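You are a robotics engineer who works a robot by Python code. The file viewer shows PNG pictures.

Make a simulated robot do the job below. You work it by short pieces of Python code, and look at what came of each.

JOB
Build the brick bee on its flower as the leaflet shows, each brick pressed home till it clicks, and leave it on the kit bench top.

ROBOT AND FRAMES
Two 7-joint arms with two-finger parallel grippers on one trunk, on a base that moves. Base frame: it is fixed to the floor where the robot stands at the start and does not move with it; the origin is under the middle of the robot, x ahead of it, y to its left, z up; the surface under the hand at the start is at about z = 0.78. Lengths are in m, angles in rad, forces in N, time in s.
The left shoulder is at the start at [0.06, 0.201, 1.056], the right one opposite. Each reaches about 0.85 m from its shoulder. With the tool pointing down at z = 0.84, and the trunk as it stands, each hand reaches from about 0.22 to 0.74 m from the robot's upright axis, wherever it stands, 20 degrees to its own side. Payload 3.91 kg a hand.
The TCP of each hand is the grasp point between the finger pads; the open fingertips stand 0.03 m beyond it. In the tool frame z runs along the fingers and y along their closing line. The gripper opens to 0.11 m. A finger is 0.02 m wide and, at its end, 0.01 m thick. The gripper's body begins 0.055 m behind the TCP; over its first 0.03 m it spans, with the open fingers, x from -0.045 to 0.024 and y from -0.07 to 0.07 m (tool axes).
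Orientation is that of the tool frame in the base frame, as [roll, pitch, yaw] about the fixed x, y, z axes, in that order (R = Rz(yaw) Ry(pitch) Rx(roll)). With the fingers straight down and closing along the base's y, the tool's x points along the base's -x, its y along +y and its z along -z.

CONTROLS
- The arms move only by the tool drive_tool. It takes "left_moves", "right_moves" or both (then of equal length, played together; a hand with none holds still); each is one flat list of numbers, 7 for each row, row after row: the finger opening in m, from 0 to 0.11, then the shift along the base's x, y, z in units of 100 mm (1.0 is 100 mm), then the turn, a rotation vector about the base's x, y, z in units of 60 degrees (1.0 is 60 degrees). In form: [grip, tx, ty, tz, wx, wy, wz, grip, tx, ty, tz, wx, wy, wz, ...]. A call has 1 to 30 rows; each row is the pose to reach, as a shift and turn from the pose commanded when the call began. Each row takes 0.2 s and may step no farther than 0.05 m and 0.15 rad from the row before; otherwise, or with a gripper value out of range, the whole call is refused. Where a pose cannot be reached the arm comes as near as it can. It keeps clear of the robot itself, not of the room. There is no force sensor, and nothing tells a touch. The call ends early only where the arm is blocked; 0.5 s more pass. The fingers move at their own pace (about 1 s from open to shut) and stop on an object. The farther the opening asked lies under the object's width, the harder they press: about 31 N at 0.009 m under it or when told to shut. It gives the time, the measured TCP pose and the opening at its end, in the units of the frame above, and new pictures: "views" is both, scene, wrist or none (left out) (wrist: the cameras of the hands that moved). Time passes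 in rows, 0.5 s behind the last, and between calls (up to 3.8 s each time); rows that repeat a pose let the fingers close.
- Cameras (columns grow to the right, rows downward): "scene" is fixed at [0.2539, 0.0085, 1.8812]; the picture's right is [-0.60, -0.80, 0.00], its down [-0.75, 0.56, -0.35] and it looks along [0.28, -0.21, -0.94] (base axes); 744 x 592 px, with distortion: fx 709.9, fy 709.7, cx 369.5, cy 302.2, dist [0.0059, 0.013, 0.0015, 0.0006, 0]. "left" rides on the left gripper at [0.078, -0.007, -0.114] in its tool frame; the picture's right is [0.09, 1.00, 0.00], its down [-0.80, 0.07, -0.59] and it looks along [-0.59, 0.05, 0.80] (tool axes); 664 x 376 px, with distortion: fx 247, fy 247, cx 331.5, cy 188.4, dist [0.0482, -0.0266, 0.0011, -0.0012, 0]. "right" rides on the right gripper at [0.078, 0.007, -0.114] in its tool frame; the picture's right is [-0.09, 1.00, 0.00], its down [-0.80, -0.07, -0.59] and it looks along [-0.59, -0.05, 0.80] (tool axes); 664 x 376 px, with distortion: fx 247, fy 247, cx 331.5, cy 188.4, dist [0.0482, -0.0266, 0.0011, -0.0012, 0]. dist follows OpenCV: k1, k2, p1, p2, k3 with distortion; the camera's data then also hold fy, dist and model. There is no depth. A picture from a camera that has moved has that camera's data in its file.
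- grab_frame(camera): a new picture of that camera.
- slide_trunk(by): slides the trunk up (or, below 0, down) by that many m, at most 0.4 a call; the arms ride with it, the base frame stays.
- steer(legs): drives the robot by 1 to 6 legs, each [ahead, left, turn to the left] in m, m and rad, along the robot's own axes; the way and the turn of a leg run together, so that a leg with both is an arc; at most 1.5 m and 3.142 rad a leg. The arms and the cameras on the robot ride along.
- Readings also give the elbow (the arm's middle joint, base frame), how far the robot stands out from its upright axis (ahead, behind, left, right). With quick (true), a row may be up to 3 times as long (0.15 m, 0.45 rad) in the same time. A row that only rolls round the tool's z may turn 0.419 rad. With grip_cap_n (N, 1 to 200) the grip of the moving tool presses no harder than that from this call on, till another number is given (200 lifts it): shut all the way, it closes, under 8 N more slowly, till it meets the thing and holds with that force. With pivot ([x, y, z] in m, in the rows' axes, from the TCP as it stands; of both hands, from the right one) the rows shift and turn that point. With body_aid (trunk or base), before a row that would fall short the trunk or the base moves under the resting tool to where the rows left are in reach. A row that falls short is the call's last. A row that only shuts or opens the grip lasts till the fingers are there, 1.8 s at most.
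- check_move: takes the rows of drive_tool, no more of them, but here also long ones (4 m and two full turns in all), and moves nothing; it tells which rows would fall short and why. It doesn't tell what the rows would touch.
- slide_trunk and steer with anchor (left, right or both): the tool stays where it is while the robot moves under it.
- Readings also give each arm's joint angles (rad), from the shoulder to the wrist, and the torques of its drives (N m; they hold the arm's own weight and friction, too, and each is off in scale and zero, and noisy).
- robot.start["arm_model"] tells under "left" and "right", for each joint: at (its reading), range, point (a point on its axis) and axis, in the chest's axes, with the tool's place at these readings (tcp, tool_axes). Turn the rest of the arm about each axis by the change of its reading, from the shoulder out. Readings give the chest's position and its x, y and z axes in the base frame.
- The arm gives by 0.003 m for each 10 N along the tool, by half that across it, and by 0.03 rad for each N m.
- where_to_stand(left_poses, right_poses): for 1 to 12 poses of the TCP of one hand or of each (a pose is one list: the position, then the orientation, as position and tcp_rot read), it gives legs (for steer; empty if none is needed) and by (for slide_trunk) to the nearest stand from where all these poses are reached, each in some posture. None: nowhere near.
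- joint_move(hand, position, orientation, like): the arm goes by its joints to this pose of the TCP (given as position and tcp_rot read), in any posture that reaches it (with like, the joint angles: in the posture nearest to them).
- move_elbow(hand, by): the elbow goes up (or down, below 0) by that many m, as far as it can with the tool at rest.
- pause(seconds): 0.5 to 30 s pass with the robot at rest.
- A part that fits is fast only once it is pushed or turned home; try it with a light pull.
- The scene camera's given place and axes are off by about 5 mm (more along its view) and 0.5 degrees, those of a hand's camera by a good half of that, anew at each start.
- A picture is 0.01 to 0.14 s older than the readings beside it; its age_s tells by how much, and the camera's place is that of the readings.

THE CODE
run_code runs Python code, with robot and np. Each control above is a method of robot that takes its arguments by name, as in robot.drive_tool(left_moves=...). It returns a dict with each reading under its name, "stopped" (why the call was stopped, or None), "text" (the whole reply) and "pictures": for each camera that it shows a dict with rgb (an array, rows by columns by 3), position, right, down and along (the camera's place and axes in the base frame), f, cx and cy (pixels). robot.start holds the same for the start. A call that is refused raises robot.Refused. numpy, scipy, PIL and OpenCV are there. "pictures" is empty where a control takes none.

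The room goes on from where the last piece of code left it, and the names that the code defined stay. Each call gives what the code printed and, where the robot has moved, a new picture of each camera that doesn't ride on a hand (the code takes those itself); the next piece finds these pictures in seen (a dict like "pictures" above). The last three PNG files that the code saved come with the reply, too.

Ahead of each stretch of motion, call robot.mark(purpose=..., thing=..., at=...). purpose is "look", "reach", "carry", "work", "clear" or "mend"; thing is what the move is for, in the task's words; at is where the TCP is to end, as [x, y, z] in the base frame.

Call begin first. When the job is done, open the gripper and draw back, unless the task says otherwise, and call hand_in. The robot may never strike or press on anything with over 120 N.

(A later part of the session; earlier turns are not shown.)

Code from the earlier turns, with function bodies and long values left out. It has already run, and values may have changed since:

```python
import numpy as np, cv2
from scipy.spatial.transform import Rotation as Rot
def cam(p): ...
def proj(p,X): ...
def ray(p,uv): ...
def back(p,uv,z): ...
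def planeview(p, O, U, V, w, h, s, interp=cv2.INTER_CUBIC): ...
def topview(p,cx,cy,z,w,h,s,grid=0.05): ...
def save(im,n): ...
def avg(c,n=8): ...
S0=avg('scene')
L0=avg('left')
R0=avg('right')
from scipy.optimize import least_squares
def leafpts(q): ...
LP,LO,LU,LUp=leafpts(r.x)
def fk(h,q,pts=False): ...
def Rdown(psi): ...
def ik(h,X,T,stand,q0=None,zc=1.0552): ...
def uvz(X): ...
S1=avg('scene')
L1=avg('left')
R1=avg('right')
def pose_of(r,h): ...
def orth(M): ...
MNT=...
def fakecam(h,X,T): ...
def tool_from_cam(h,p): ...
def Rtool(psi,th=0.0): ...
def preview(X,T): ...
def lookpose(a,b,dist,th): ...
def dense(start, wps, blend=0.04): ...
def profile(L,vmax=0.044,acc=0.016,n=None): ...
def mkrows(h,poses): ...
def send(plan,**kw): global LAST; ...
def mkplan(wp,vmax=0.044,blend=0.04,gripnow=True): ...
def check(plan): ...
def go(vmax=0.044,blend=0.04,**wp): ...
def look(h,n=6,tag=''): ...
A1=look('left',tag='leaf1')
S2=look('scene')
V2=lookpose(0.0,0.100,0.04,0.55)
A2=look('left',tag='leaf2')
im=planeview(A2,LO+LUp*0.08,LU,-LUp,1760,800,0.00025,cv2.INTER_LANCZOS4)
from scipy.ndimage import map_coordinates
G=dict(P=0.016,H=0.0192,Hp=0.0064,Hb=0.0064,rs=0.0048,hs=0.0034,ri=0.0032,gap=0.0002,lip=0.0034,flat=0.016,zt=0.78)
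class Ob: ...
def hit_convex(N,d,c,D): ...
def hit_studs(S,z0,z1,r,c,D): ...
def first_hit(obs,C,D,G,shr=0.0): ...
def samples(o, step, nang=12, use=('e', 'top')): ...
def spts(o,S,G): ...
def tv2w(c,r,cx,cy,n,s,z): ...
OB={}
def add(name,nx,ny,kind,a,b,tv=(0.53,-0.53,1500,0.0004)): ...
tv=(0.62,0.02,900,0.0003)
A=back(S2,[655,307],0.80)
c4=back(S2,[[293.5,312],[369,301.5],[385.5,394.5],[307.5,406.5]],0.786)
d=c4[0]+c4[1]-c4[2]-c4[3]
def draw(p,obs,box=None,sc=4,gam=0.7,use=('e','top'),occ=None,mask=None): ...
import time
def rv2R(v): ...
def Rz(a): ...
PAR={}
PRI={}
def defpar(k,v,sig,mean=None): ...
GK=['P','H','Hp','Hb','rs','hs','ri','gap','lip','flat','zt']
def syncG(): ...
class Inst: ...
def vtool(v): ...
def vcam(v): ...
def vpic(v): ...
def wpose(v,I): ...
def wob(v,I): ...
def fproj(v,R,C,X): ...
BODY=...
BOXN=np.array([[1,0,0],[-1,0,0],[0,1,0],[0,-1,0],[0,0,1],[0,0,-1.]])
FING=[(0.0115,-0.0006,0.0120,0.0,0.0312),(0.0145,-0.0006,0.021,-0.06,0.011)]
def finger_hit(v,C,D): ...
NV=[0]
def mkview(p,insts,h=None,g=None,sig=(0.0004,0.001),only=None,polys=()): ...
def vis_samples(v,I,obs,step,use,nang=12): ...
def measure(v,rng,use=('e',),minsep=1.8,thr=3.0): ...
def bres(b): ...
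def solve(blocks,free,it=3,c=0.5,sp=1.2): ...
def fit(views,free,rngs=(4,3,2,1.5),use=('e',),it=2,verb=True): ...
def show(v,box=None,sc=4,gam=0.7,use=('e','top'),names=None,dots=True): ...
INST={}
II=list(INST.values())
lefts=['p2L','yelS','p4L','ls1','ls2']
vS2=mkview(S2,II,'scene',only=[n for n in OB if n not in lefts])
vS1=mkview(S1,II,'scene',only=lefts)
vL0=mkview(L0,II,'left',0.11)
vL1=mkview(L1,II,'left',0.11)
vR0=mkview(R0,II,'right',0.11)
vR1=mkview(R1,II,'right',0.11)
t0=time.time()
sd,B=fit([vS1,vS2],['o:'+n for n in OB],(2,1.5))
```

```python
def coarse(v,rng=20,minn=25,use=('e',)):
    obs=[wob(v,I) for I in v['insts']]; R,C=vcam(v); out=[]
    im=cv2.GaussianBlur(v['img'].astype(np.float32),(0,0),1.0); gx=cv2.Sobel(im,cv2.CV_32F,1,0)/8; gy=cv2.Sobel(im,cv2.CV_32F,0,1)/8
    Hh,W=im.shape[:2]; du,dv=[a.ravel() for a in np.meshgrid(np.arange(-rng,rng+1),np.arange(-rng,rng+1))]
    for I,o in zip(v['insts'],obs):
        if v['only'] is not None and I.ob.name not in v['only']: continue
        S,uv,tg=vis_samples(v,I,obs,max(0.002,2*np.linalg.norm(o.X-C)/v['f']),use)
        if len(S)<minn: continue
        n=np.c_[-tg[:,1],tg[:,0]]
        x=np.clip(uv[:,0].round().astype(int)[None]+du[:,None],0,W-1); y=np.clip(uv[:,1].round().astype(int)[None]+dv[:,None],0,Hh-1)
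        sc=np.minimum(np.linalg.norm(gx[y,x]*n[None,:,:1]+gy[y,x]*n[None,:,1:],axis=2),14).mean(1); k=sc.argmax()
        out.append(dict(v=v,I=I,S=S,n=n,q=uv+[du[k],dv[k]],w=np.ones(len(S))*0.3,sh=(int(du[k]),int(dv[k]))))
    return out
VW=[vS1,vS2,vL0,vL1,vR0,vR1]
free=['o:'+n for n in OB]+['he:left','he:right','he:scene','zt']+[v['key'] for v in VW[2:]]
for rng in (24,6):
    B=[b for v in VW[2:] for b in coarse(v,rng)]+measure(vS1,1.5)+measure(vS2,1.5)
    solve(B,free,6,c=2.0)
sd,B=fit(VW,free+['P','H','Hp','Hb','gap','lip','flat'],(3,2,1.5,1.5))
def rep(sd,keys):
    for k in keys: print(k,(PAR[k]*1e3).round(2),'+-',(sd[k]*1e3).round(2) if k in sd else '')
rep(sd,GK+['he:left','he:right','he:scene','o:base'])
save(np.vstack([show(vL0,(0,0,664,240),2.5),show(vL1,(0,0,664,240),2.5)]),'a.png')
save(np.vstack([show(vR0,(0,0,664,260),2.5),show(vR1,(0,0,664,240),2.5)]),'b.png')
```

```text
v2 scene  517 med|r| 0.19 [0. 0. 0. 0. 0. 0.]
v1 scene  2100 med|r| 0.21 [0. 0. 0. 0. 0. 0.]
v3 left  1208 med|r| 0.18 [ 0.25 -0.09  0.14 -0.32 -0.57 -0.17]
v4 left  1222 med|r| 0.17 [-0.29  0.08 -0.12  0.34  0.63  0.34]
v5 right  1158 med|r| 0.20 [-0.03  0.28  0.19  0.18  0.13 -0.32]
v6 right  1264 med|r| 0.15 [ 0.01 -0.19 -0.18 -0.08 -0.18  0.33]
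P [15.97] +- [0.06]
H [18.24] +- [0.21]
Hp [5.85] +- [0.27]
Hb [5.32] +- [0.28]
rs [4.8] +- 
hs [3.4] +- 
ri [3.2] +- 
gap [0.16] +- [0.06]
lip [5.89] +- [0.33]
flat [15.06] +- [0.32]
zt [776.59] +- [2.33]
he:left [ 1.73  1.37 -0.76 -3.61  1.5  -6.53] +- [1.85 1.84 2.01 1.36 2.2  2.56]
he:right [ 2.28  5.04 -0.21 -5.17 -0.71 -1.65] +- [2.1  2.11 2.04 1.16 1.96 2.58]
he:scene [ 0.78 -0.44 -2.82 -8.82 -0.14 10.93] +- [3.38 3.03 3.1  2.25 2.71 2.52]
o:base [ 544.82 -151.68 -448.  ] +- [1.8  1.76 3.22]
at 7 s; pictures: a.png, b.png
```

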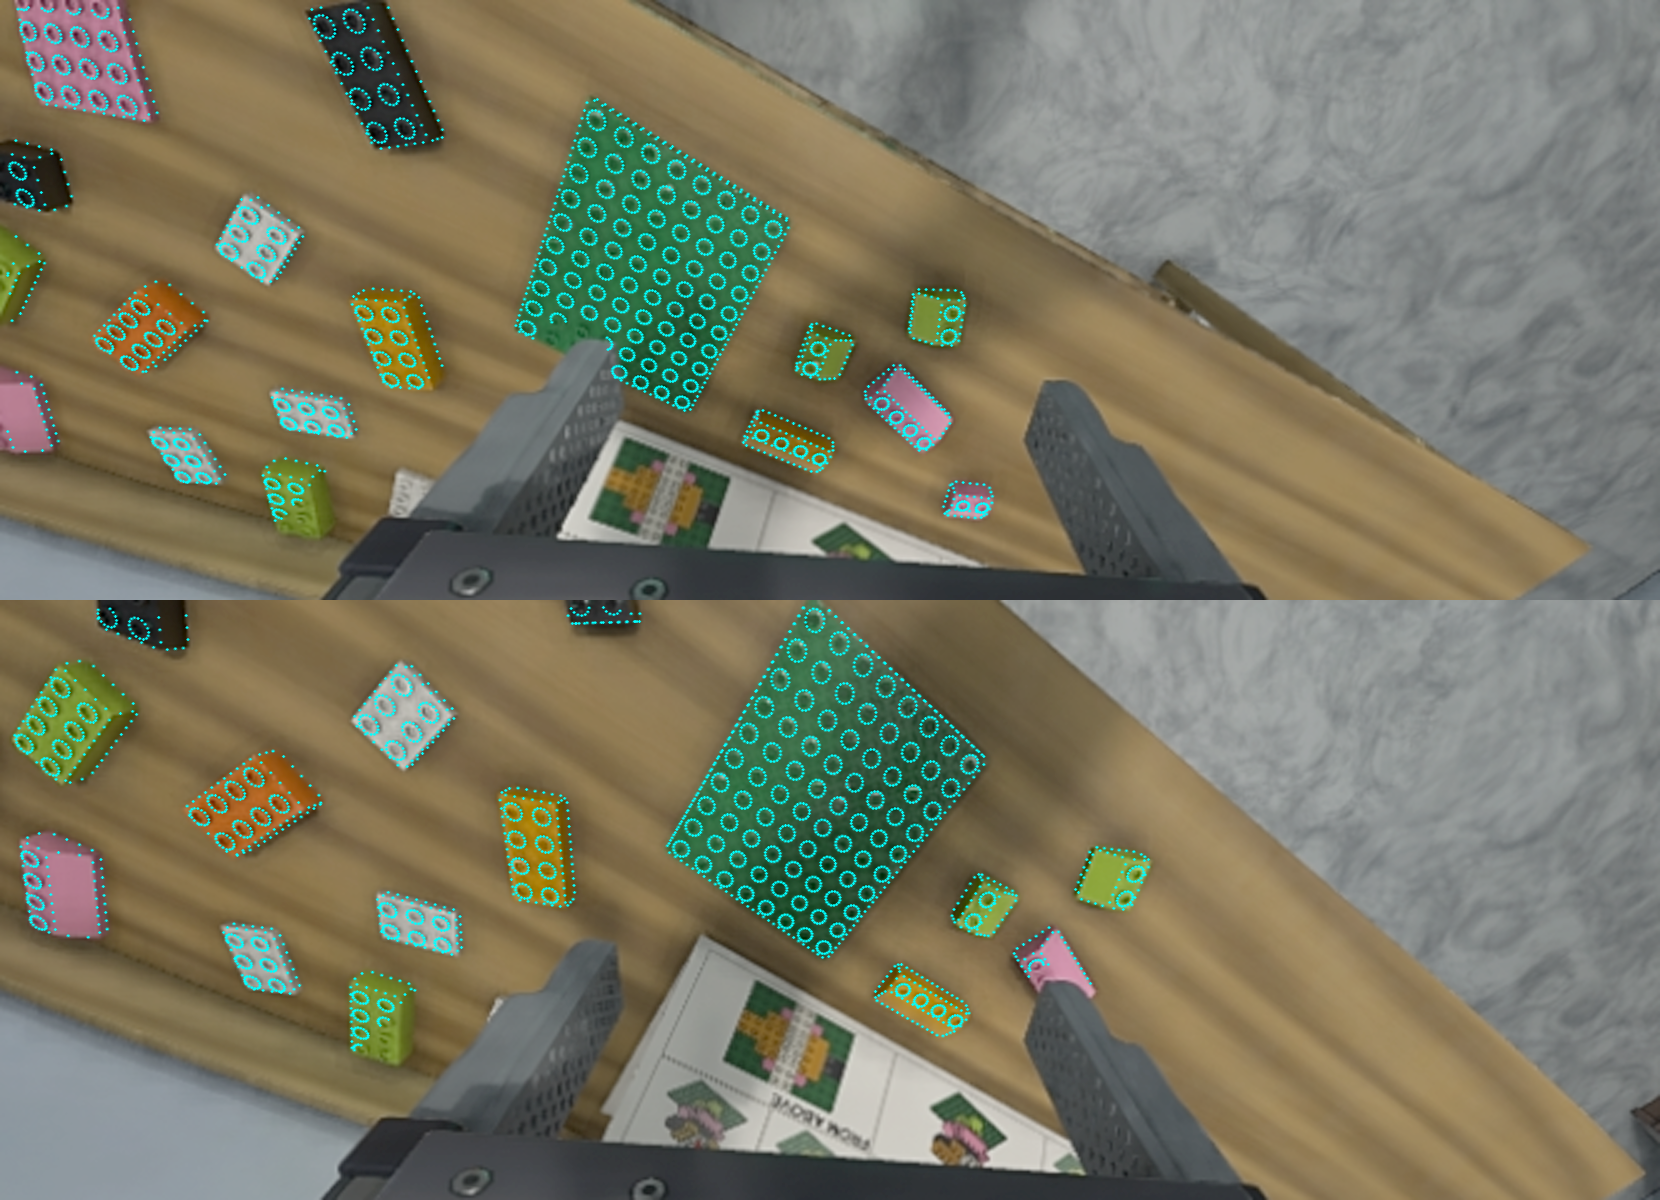

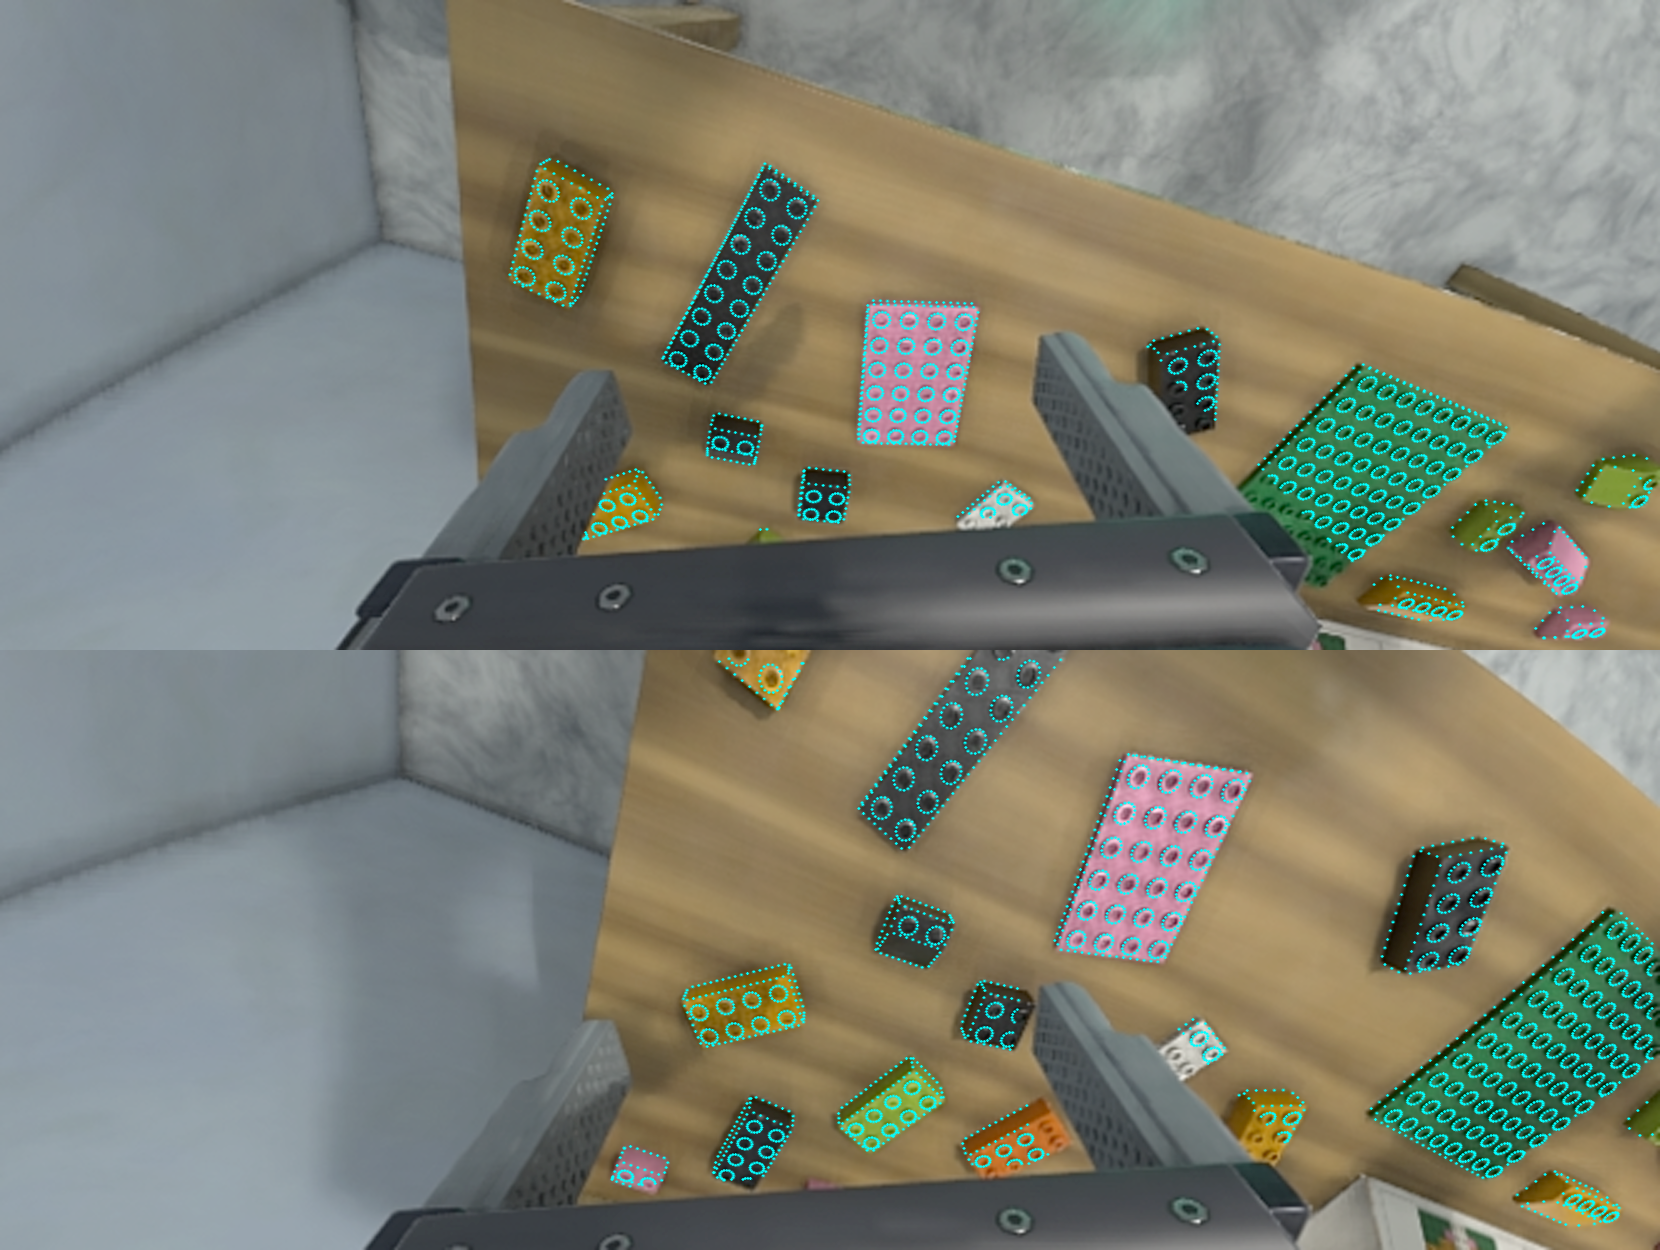

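```python
pi=np.pi
# design: name, centre (a along length, b across, in studs), bricks below, plates below, yaw
DES=[('limeB',0,0,0,0,0),('ls1',0,2,0,0,0),('ls2',0,-2,0,0,pi),('limeA',0,0,1,0,0),('pinkP',0,0,2,0,0),
     ('orange',0,0,2,1,0),('p4L',0,2,2,1,0),('p4R',0,-2,2,1,pi),('p2L',3,0,2,1,-pi/2),('p2R',-3,0,2,1,pi/2),
     ('blkB',0,0,3,1,0),('blkP',0,0,4,1,0),('blkA',0,0,4,2,pi/2),('yelA',2,0,4,2,pi/2),('yelB',-2,0,4,2,pi/2),
     ('blkS',-4,0,4,2,pi/2),('blk22',4,0,4,2,0),('w4',0,1.5,5,2,pi/2),('w3',0,-1.5,5,2,pi/2),('w1',0,2.5,5,3,pi/2),('w2',0,-2.5,5,3,pi/2),('yelS',-2,0,5,2,pi/2),('yelC',3,0,5,2,0)]
Gn=dict(G,P=0.016,H=0.0192,Hp=0.0064,Hb=0.0064,flat=0.016,lip=0.004)
def design(n):
    L=[OB['base'].copy()]; L[0].X=np.zeros(3); L[0].R=np.eye(3)
    for nm,a,b,nH,nP,yw in DES[:n]:
        o=OB[nm].copy(); o.X=np.array([a*.016,b*.016,.0064+nH*.0192+nP*.0064]); o.R=Rz(yw); L.append(o)
    return L
def overlay(p,cen,corn,n,W=440,sc=2.2,el=0.62,az=-0.49):
    # cen: leaflet coords of the picture used above; corn: baseplate top corners left, front, right in that picture
    im=planeview(p,LO+LUp*cen,LU,-LUp,int(1760*sc),int(800*sc),0.00025/sc,cv2.INTER_LANCZOS4); im=(255*(im/255.)**0.6).astype(np.uint8)
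    corn=np.array(corn,float)*sc; X3=np.array([[-.08,-.064,.003],[.08,-.064,.0],[.08,.064,.003]])
    def ax(q):
        r=np.array([np.cos(q[0]),-np.sin(q[0]),0]); f=np.array([np.sin(q[0])*np.cos(q[1]),np.cos(q[0])*np.cos(q[1]),-np.sin(q[1])]); return r,np.cross(f,r),f
    def pr(q,X): r,d,f=ax(q); return np.c_[X@r*q[2]+q[3],X@d*q[2]+q[4]]
    q=least_squares(lambda q:(pr(q,X3)-corn).ravel(),[az,el,3000,*corn.mean(0)]).x; print(q.round(2))
    L=design(n); C=-ax(q)[2]*50; im2=im.copy()
    for o in L:
        S=samples(o,0.0012,8,('e',)); X=spts(o,S,Gn)[0]@o.R.T+o.X; vis=first_hit(L,C,X-C,Gn,0.0003)>1-1e-6
        for u,v in pr(q,X[vis]): cv2.circle(im2,(int(u*16),int(v*16)),14,(0,255,255),-1,cv2.LINE_AA,4)
    x0=int(corn[:,0].mean()-180*sc); y1=int(corn[1,1]+10*sc); y0=max(0,y1-int(310*sc))
    return np.hstack([im[y0:y1,x0:x0+int(340*sc)],im2[y0:y1,x0:x0+int(340*sc)]])
a=overlay(A2,0.08,[[589,578],[806,644],[898,541]],23)
save(a,'a.png')
b=overlay(A1,0.19,[[1393,316],[1593,380],[1682,281]],8)
c=overlay(A1,0.19,[[776,687],[944,737],[1017,657]],15)
save(np.vstack([b,c]),'b.png')
c=overlay(A2,0.08,[[154,605],[313,651],[379,574]],21); b=overlay(A2,0.08,[[1424,254],[1575,301],[1641,227]],19)
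save(np.vstack([b,c]),'c.png')
```

```text
[-4.80000e-01  6.00000e-01  3.37909e+03  1.63447e+03  1.23881e+03]
[-4.90000e-01  6.30000e-01  3.14978e+03  3.38046e+03  6.63680e+02]
[-4.80000e-01  6.00000e-01  2.63181e+03  1.97047e+03  1.48426e+03]
[-4.60000e-01  6.10000e-01  2.46657e+03  5.84590e+02  1.30228e+03]
[-4.80000e-01  6.20000e-01  2.36837e+03  3.36998e+03  5.34360e+02]
at 7 s; pictures: a.png, b.png, c.png
```

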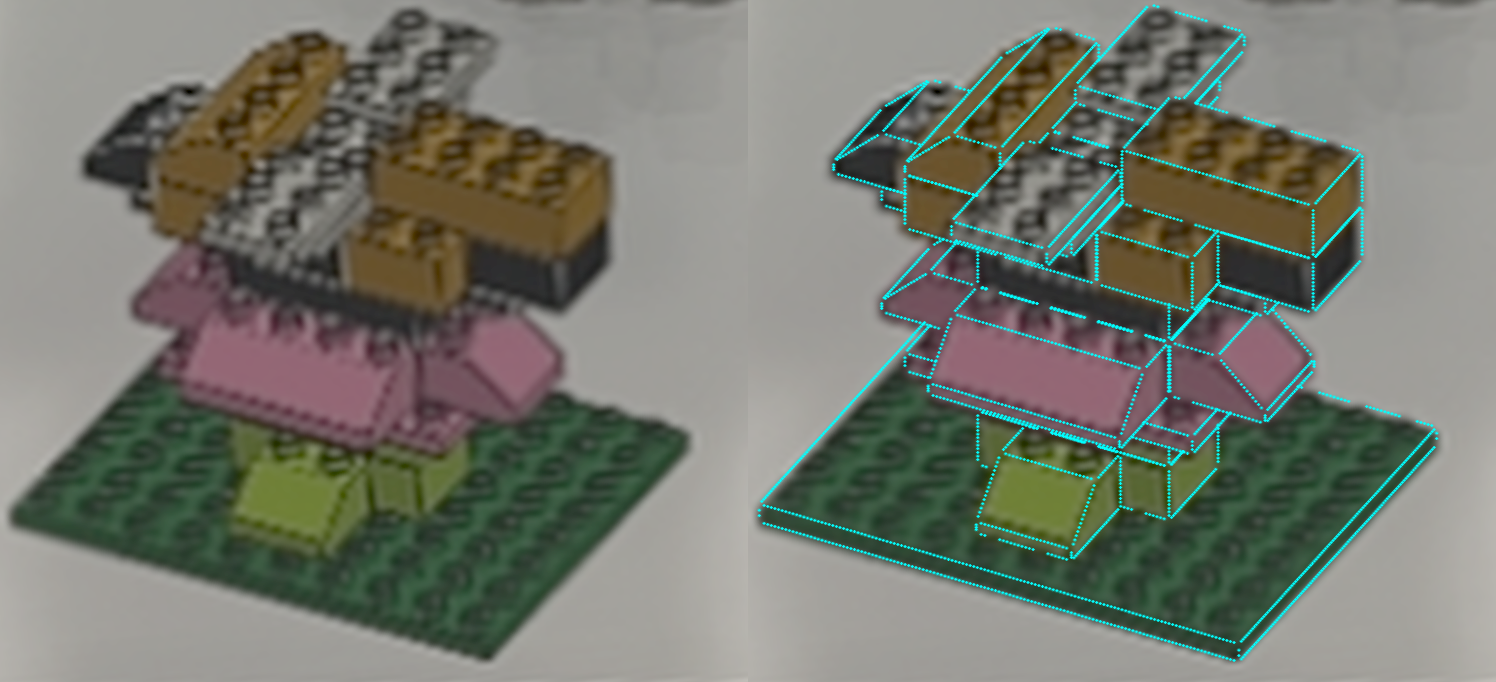

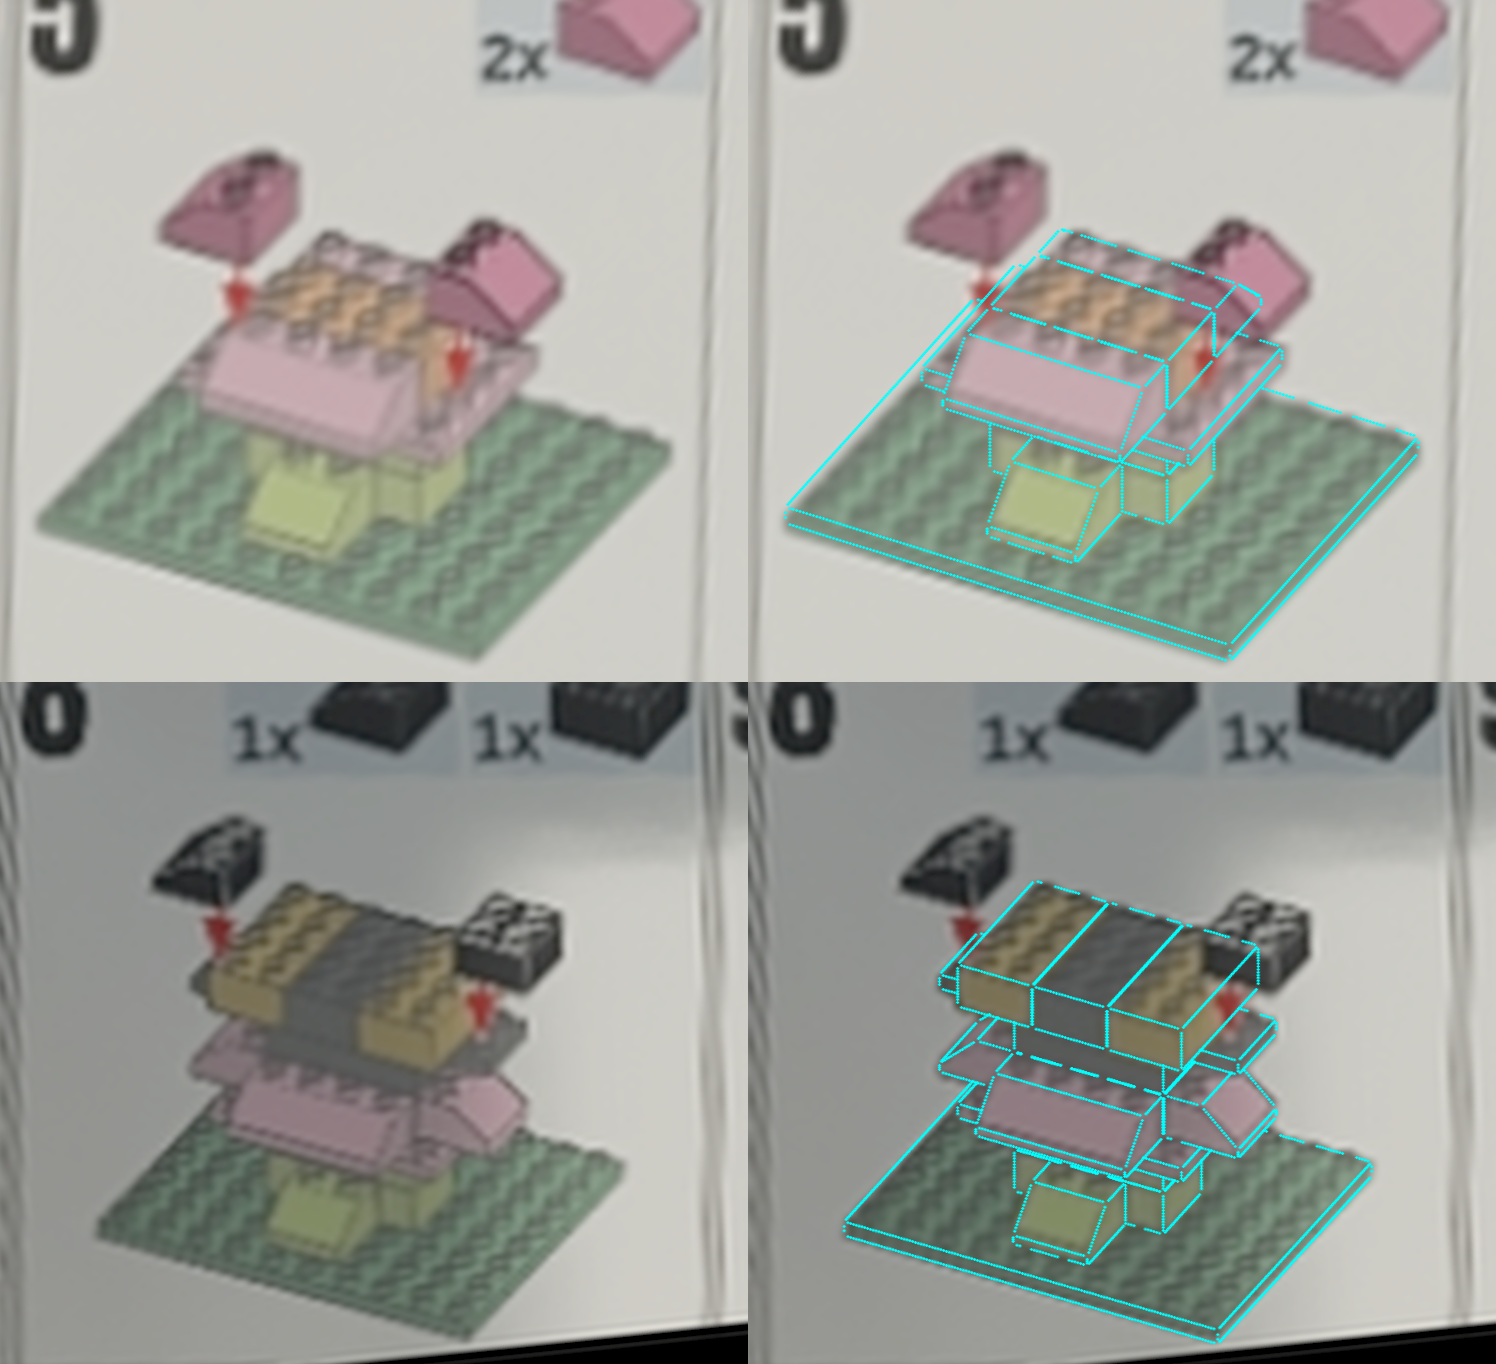

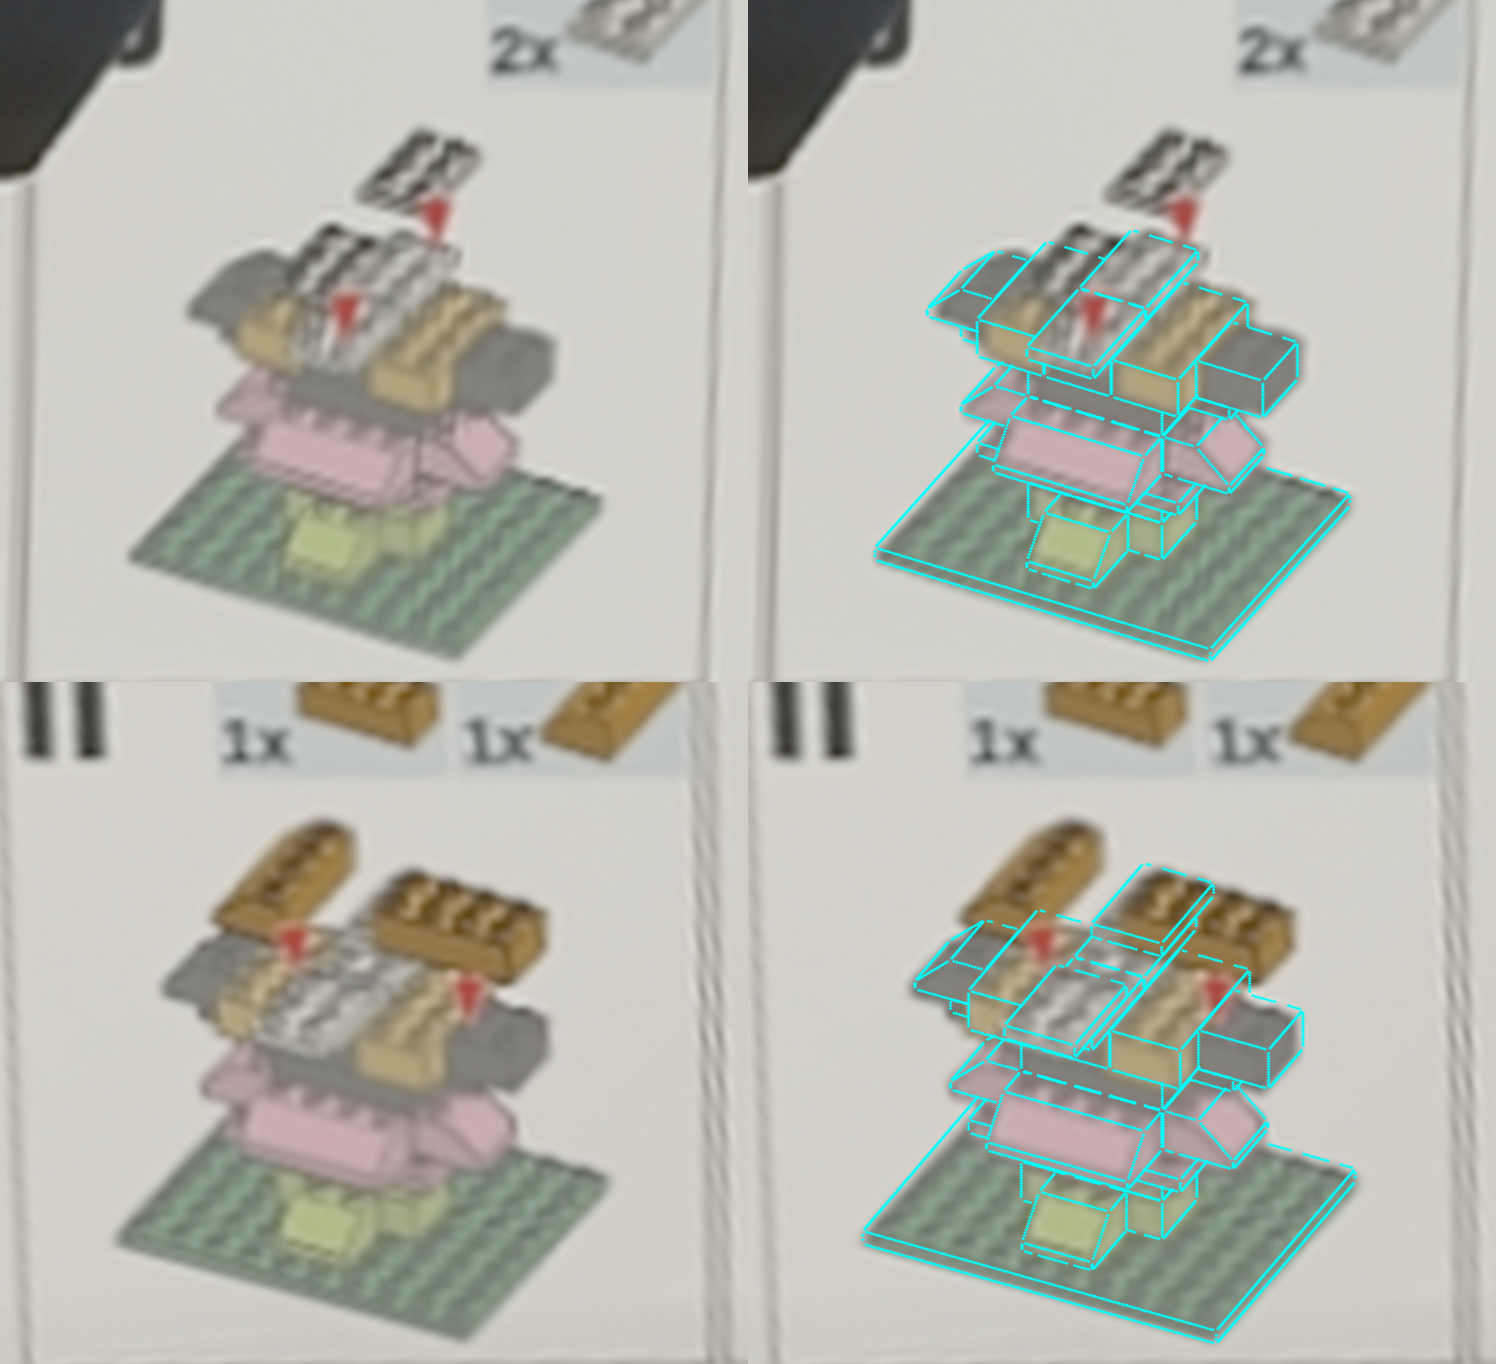

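```python
_d=design
def design(n):
    L=_d(n)
    for o in L[1:]: o.X=o.X+[0,0,0.046]
    return L
a=overlay(A1,0.19,[[419,296],[629,359],[715,262]],3); design=_d
save(a,'a.png')
def crop(p,box,sc,gam=0.6,grid=10):
    x0,y0,x1,y1=box; f=p.get('f32',p['rgb'].astype(np.float32))
    im=cv2.resize(f[y0:y1,x0:x1],None,fx=sc,fy=sc,interpolation=cv2.INTER_CUBIC); im=(255*(np.clip(im,0,255)/255.)**gam).astype(np.uint8)
    if grid:
        for x in range(-(-x0//grid)*grid,x1,grid): c=int((x-x0+.5)*sc); cv2.line(im,(c,0),(c,8),(255,255,0),1); cv2.putText(im,str(x),(c-12,20),0,0.4,(255,255,0),1)
        for y in range(-(-y0//grid)*grid,y1,grid): c=int((y-y0+.5)*sc); cv2.line(im,(0,c),(8,c),(255,255,0),1); cv2.putText(im,str(y),(10,c+4),0,0.4,(255,255,0),1)
    return im
def tool2px(h,Xt):
    e=PAR['he:'+h]; c,Rm=MNT[h]; return fproj(L0,Rm@rv2R(e[3:]).T,c+e[:3],np.array(Xt,float).reshape(-1,3))
def fingerdraw(p,h,g,box,sc):
    im=crop(p,box,sc)
    for sg in(1,-1):
        for (x,y) in [(0.01,0),(-0.01,0),(0.01,0.01)]:
            pts=tool2px(h,[[x,sg*(g/2+y),z] for z in np.linspace(0.03,-0.03,13)])
            for u,v in pts: cv2.circle(im,(int((u-box[0]+.5)*sc),int((v-box[1]+.5)*sc)),2,(255,0,0),-1)
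    return im
save(np.vstack([np.hstack([fingerdraw(L1,'left',0.11,(180,125,280,225),8),fingerdraw(L1,'left',0.11,(390,125,490,225),8)]),np.hstack([fingerdraw(R1,'right',0.11,(180,125,280,225),8),fingerdraw(R1,'right',0.11,(390,125,490,225),8)])]),'b.png')
save(np.hstack([fingerdraw(A2,'left',0.004,(280,130,380,230),8),crop(A2,(280,130,380,230),8,0.4)]),'c.png')
```

```text
[-4.70000e-01  5.90000e-01  3.24413e+03  1.24726e+03  6.21840e+02]
at 7 s; pictures: a.png, b.png, c.png
```

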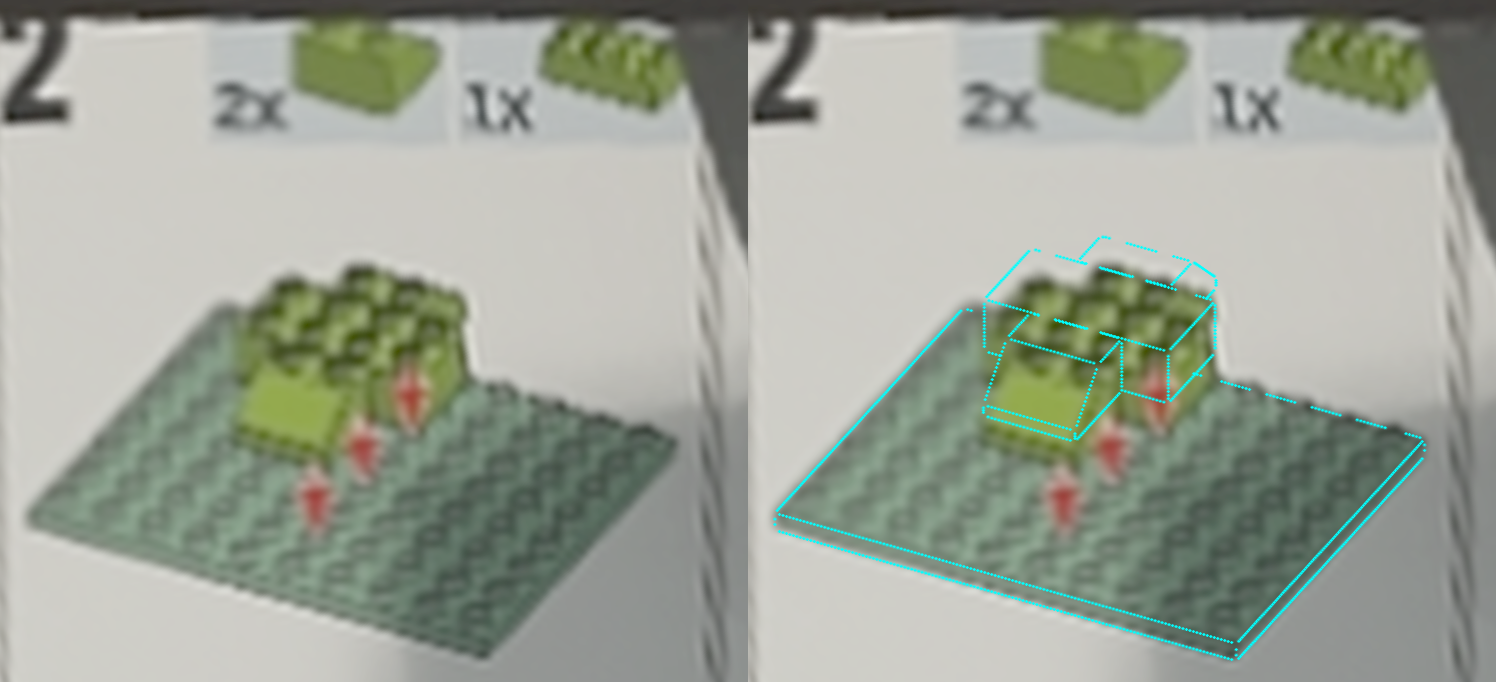

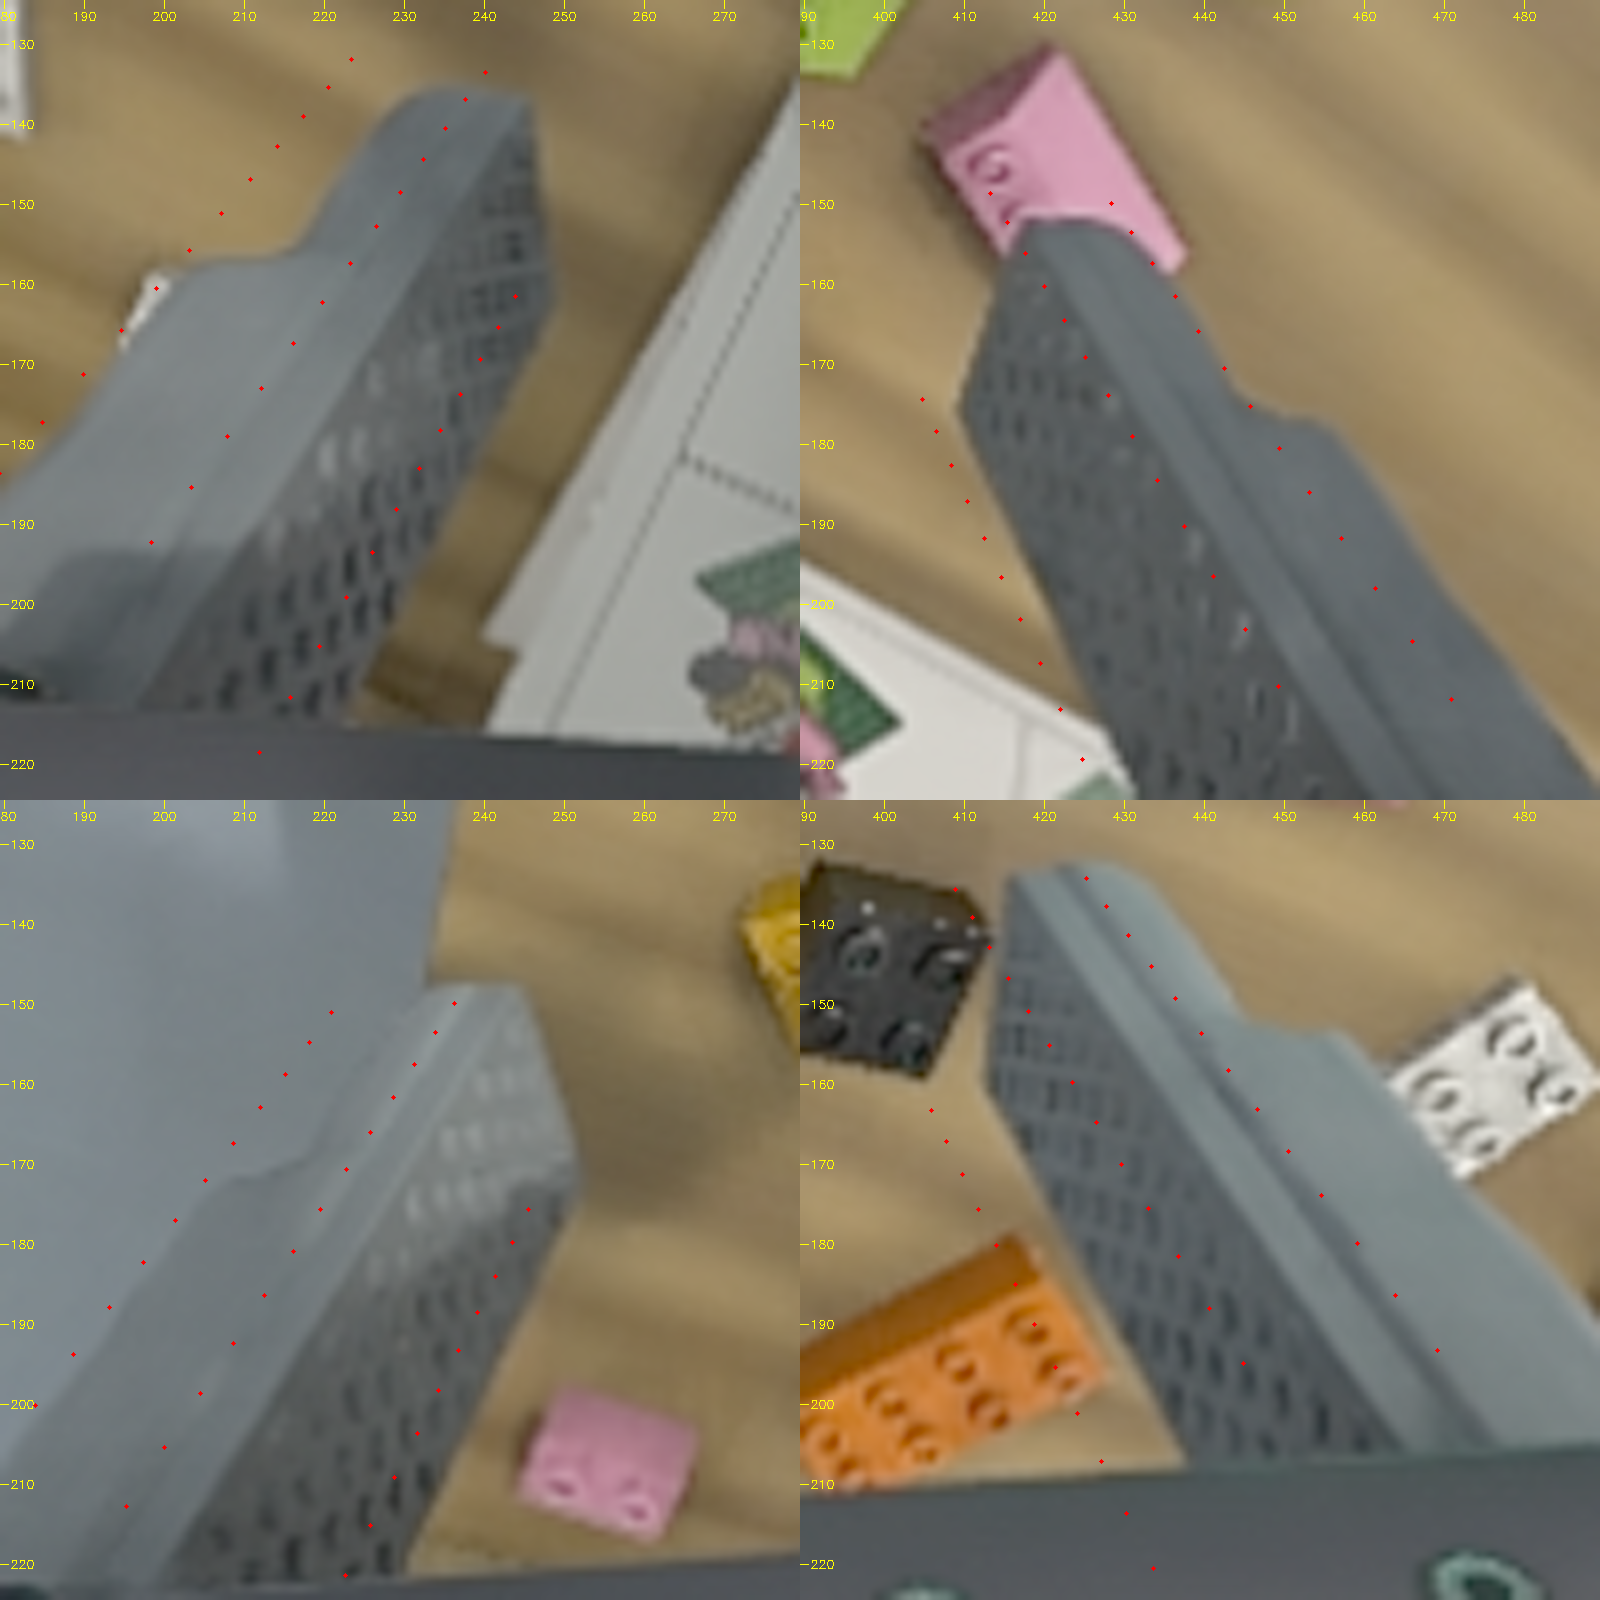

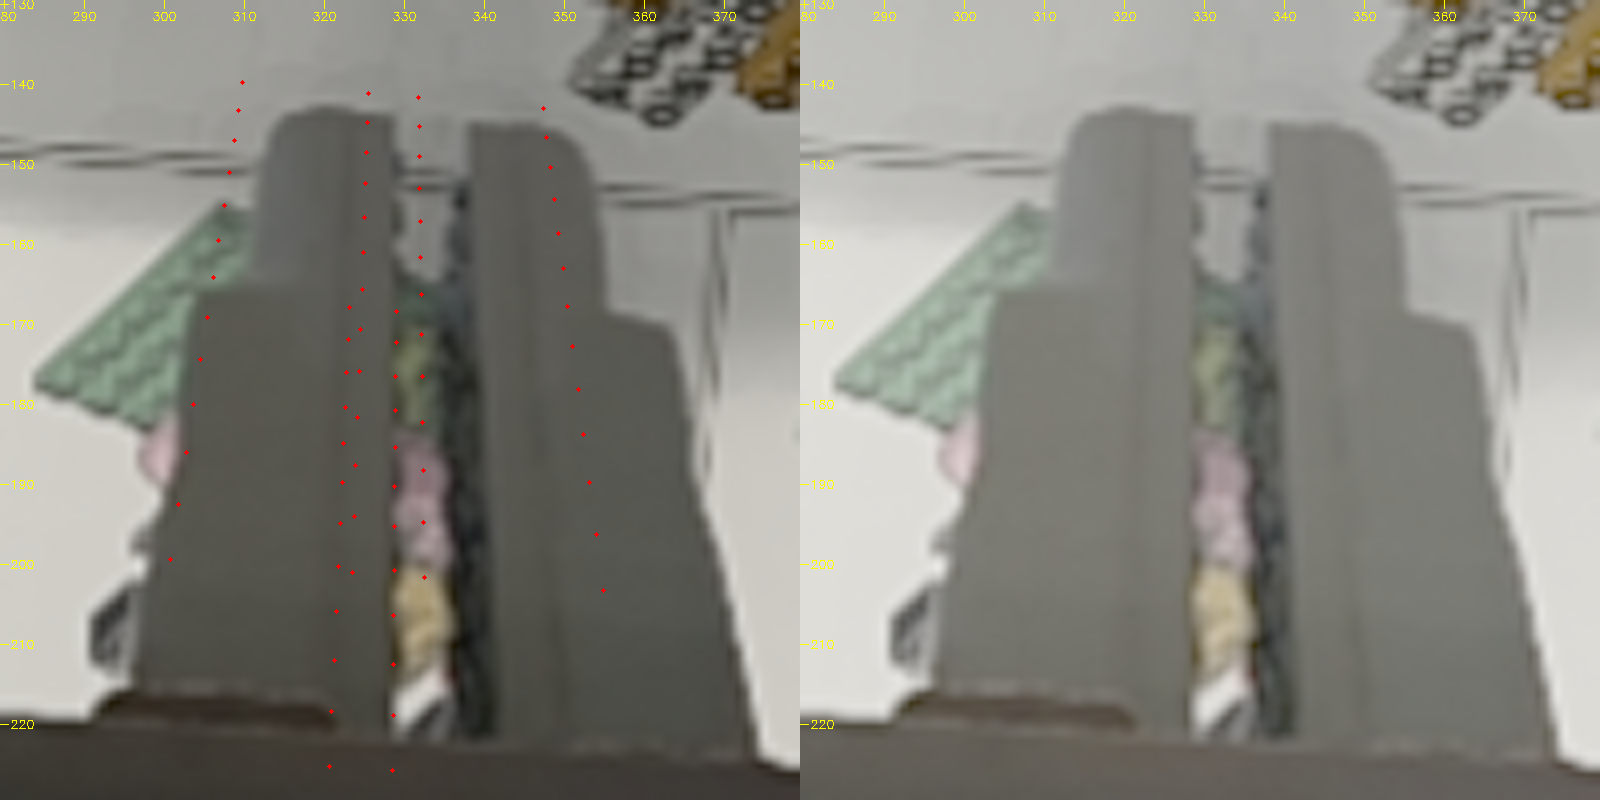

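```python
def screwc(p,uv):
    f=p['rgb'].astype(np.float32).mean(2); u,v=uv
    x0,y0=int(u)-11,int(v)-11; w=cv2.resize(f[y0:y0+23,x0:x0+23],None,fx=8,fy=8,interpolation=cv2.INTER_CUBIC)
    g=np.hypot(cv2.Sobel(w,cv2.CV_32F,1,0),cv2.Sobel(w,cv2.CV_32F,0,1)); g=np.minimum(g,np.percentile(g,85))
    yy,xx=np.mgrid[:184,:184]; c=np.array([92.,92.]); best=None
    def cost(q):
        a=map_coordinates(g,[q[1]+yy[::2,::2]-92,q[0]+xx[::2,::2]-92],order=1,mode='nearest')[12:81,12:81]; return ((a-a[::-1,::-1])**2).mean()
    from scipy.optimize import minimize
    r=minimize(cost,[92,92],method='Nelder-Mead',options=dict(initial_simplex=[[92,92],[98,92],[92,98]],xatol=.05))
    return np.array([x0,y0])+(r.x+.5)/8-.5
SCR={'left':np.array([screwc(L1,q) for q in [(188,233),(259.5,236.5),(420,246.5),(484,251)]]),'right':np.array([screwc(R1,q) for q in [(181,243),(245.5,238.5),(406,228.5),(476,224)]])}
print(SCR)
defpar('fing',[0.01,0.0007,0.03],[0.0004,0.0004,0.0004]); defpar('screw',[0.024,-0.06,0.025,0.045],0.01)
FPT={'left':[(0.1098,1,-1,245.8,136.5),(0.1098,-1,-1,248.6,162.5),(0.1098,1,1,417.5,152.0),(0.1098,-1,1,409.0,176.0),(0.0039,1,-1,328.7,144.0),(0.0039,1,1,337.8,145.0)],
     'right':[(0.11,1,-1,245.0,147.5),(0.11,-1,-1,252.3,173.0),(0.11,1,1,415.2,133.5),(0.11,-1,1,412.6,160.0)]}
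def gripres():
    hx,e,z=PAR['fing']; sx,sz,y1,y2=PAR['screw']; out=[]
    for h in('left','right'):
        F=np.array(FPT[h]); X=np.c_[F[:,1]*hx,F[:,2]*(F[:,0]/2+e),np.full(len(F),z)]
        out.append(((tool2px(h,X)-F[:,3:])/0.5).ravel())
        out.append(((tool2px(h,[[sx,y,sz] for y in(-y2,-y1,y1,y2)])-SCR[h])/0.4).ravel())
    return np.concatenate(out)
EXTRA=[(gripres,['he:left','he:right','fing','screw'])]
def solve(blocks,free,it=3,c=0.5,sp=1.2):
    free=[k for k in dict.fromkeys(free)]; idx={}; n=0
    for k in free: idx[k]=np.arange(n,n+len(PAR[k])); n+=len(PAR[k])
    def jac(f,ks):
        r=f(); J=[]
        for k in ks:
            for j in range(len(PAR[k])):
                PAR[k][j]+=1e-6
                if k in G: syncG()
                J.append((f()-r)/1e-6); PAR[k][j]-=1e-6
                if k in G: syncG()
        return r,np.array(J).T,np.concatenate([idx[k] for k in ks])
    for _ in range(it):
        Hs=np.zeros((n,n)); gv=np.zeros(n)
        for k in free: m,s=PRI[k]; Hs[idx[k],idx[k]]+=1/s**2; gv[idx[k]]+=(PAR[k]-m)/s**2
        for b in blocks:
            ks=[k for k in GK+['he:'+b['v']['h'],b['v']['key']]+b['I'].keys() if k in idx]
            if not ks: continue
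            r,J,ii=jac(lambda:bres(b),ks); w=b['w']**2/(1+(r/c)**2)/sp**2
            Hs[np.ix_(ii,ii)]+=J.T@(J*w[:,None]); gv[ii]+=J.T@(w*r)
        for f,ks in EXTRA:
            ks=[k for k in ks if k in idx]
            if not ks: continue
            r,J,ii=jac(f,ks); Hs[np.ix_(ii,ii)]+=J.T@J; gv[ii]+=J.T@r
        d=-np.linalg.solve(Hs,gv)
        for k in free: PAR[k]+=d[idx[k]]
        syncG()
    Cv=np.linalg.inv(Hs); return {k:np.sqrt(np.diag(Cv)[idx[k]]) for k in free}
free=['o:'+n for n in OB]+['he:left','he:right','he:scene','zt','fing','screw']+[v['key'] for v in VW[2:]]
sd,B=fit(VW,free+['P','H','Hp','Hb','gap','lip','flat'],(2,1.5,1.5),it=3)
rep(sd,GK+['he:left','he:right','he:scene','o:base','fing','screw']); print(gripres().round(1))
for n in OB: print(n,PAR['o:'+n].round(4), np.degrees(PAR['o:'+n][2]).round(0))
```

```text
{'left': array([[188.60406249, 232.74300492],
       [258.97460494, 236.0120624 ],
       [419.90967225, 246.37840065],
       [483.74087991, 251.38335303]]), 'right': array([[180.36924052, 242.85980357],
       [245.12103876, 238.37068697],
       [405.50102768, 228.63733652],
       [475.48861982, 224.74102935]])}
v2 scene  522 med|r| 0.19 [0. 0. 0. 0. 0. 0.]
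v1 scene  2098 med|r| 0.21 [0. 0. 0. 0. 0. 0.]
v3 left  1243 med|r| 0.18 [ 0.33 -0.23  0.27 -0.75 -0.59 -0.05]
v4 left  1248 med|r| 0.17 [-0.3   0.2   0.2   0.01  0.57  0.6 ]
v5 right  1113 med|r| 0.20 [-0.07  0.3  -0.05  0.08  0.21 -0.59]
v6 right  1272 med|r| 0.15 [-0.01 -0.14 -0.42 -0.31 -0.19  0.4 ]
P [15.97] +- [0.04]
H [18.25] +- [0.2]
Hp [5.89] +- [0.27]
Hb [5.31] +- [0.29]
rs [4.8] +- 
hs [3.4] +- 
ri [3.2] +- 
gap [0.14] +- [0.06]
lip [5.91] +- [0.33]
flat [15.21] +- [0.31]
zt [778.86] +- [0.93]
he:left [ 4.21 -2.08 -2.57 -2.66  0.88 -9.11] +- [0.42 0.22 0.7  0.97 1.75 1.11]
he:right [ 2.47 -0.04 -4.31 -5.04  2.44 -4.87] +- [0.4  0.18 0.71 0.91 1.55 1.11]
he:scene [  0.14  -1.14  -0.63 -12.14   1.31  13.31] +- [2.81 2.1  1.62 1.86 2.54 1.14]
o:base [ 542.97 -155.36 -446.02] +- [0.7  0.37 2.28]
fing [ 9.67  0.85 30.13] +- [0.12 0.2  0.39]
screw [ 23.63 -64.4   24.91  45.35] +- [0.95 1.03 0.43 0.77]
[ 0.3 -0.2  0.9  0.6 -0.3 -0.6 -0.   0.   1.2  0.1  0.1 -0.4 -0.9 -1.4
  0.8  0.6  0.1  0.9 -0.8 -0.1 -0.8  0.2  0.9 -1.3  2.1  0.9  0.5  0.7
 -0.2  0.8 -0.4  0.7  0.2 -0.6 -0.6 -0.7]
w1 [ 0.7487 -0.3576 -0.4124] -24.0
w2 [ 0.7213 -0.5188  0.043 ] 2.0
w3 [ 0.672  -0.4073 -1.672 ] -96.0
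w4 [ 0.5439 -0.3931 -0.7427] -43.0
limeA [ 0.7524 -0.4439 -0.2089] -12.0
limeB [ 0.5791 -0.5761 -0.8003] -46.0
yelA [ 0.6017 -0.3228  0.0299] 2.0
orange [ 0.6084 -0.4858 -0.9192] -53.0
blkA [ 0.6136 -0.6699 -0.4724] -27.0
blkB [ 0.4454 -0.2872  0.2275] 13.0
yelB [ 0.5078 -0.6681 -1.3052] -75.0
blk22 [ 0.512  -0.5155 -1.7871] -102.0
p4R [ 0.6874 -0.626  -0.3165] -18.0
p2R [ 0.6429 -0.7541 -2.0095] -115.0
blkS [ 0.4641 -0.5713 -1.8928] -108.0
pinkP [ 0.4279 -0.4513 -0.1169] -7.0
blkP [ 0.3607 -0.5529 -0.656 ] -38.0
p2L [ 0.7076  0.0967 -1.6062] -92.0
yelS [ 0.6631 -0.0563 -1.9398] -111.0
p4L [0.6209 0.033  0.8727] 50.0
ls1 [ 0.5831 -0.0343 -0.2577] -15.0
ls2 [ 0.5487  0.038  -3.0717] -176.0
yelC [ 0.3253 -0.6383 -0.6   ] -34.0
base [ 0.543  -0.1554 -0.446 ] -26.0
at 7 s; pictures: none, as the robot has not moved
```

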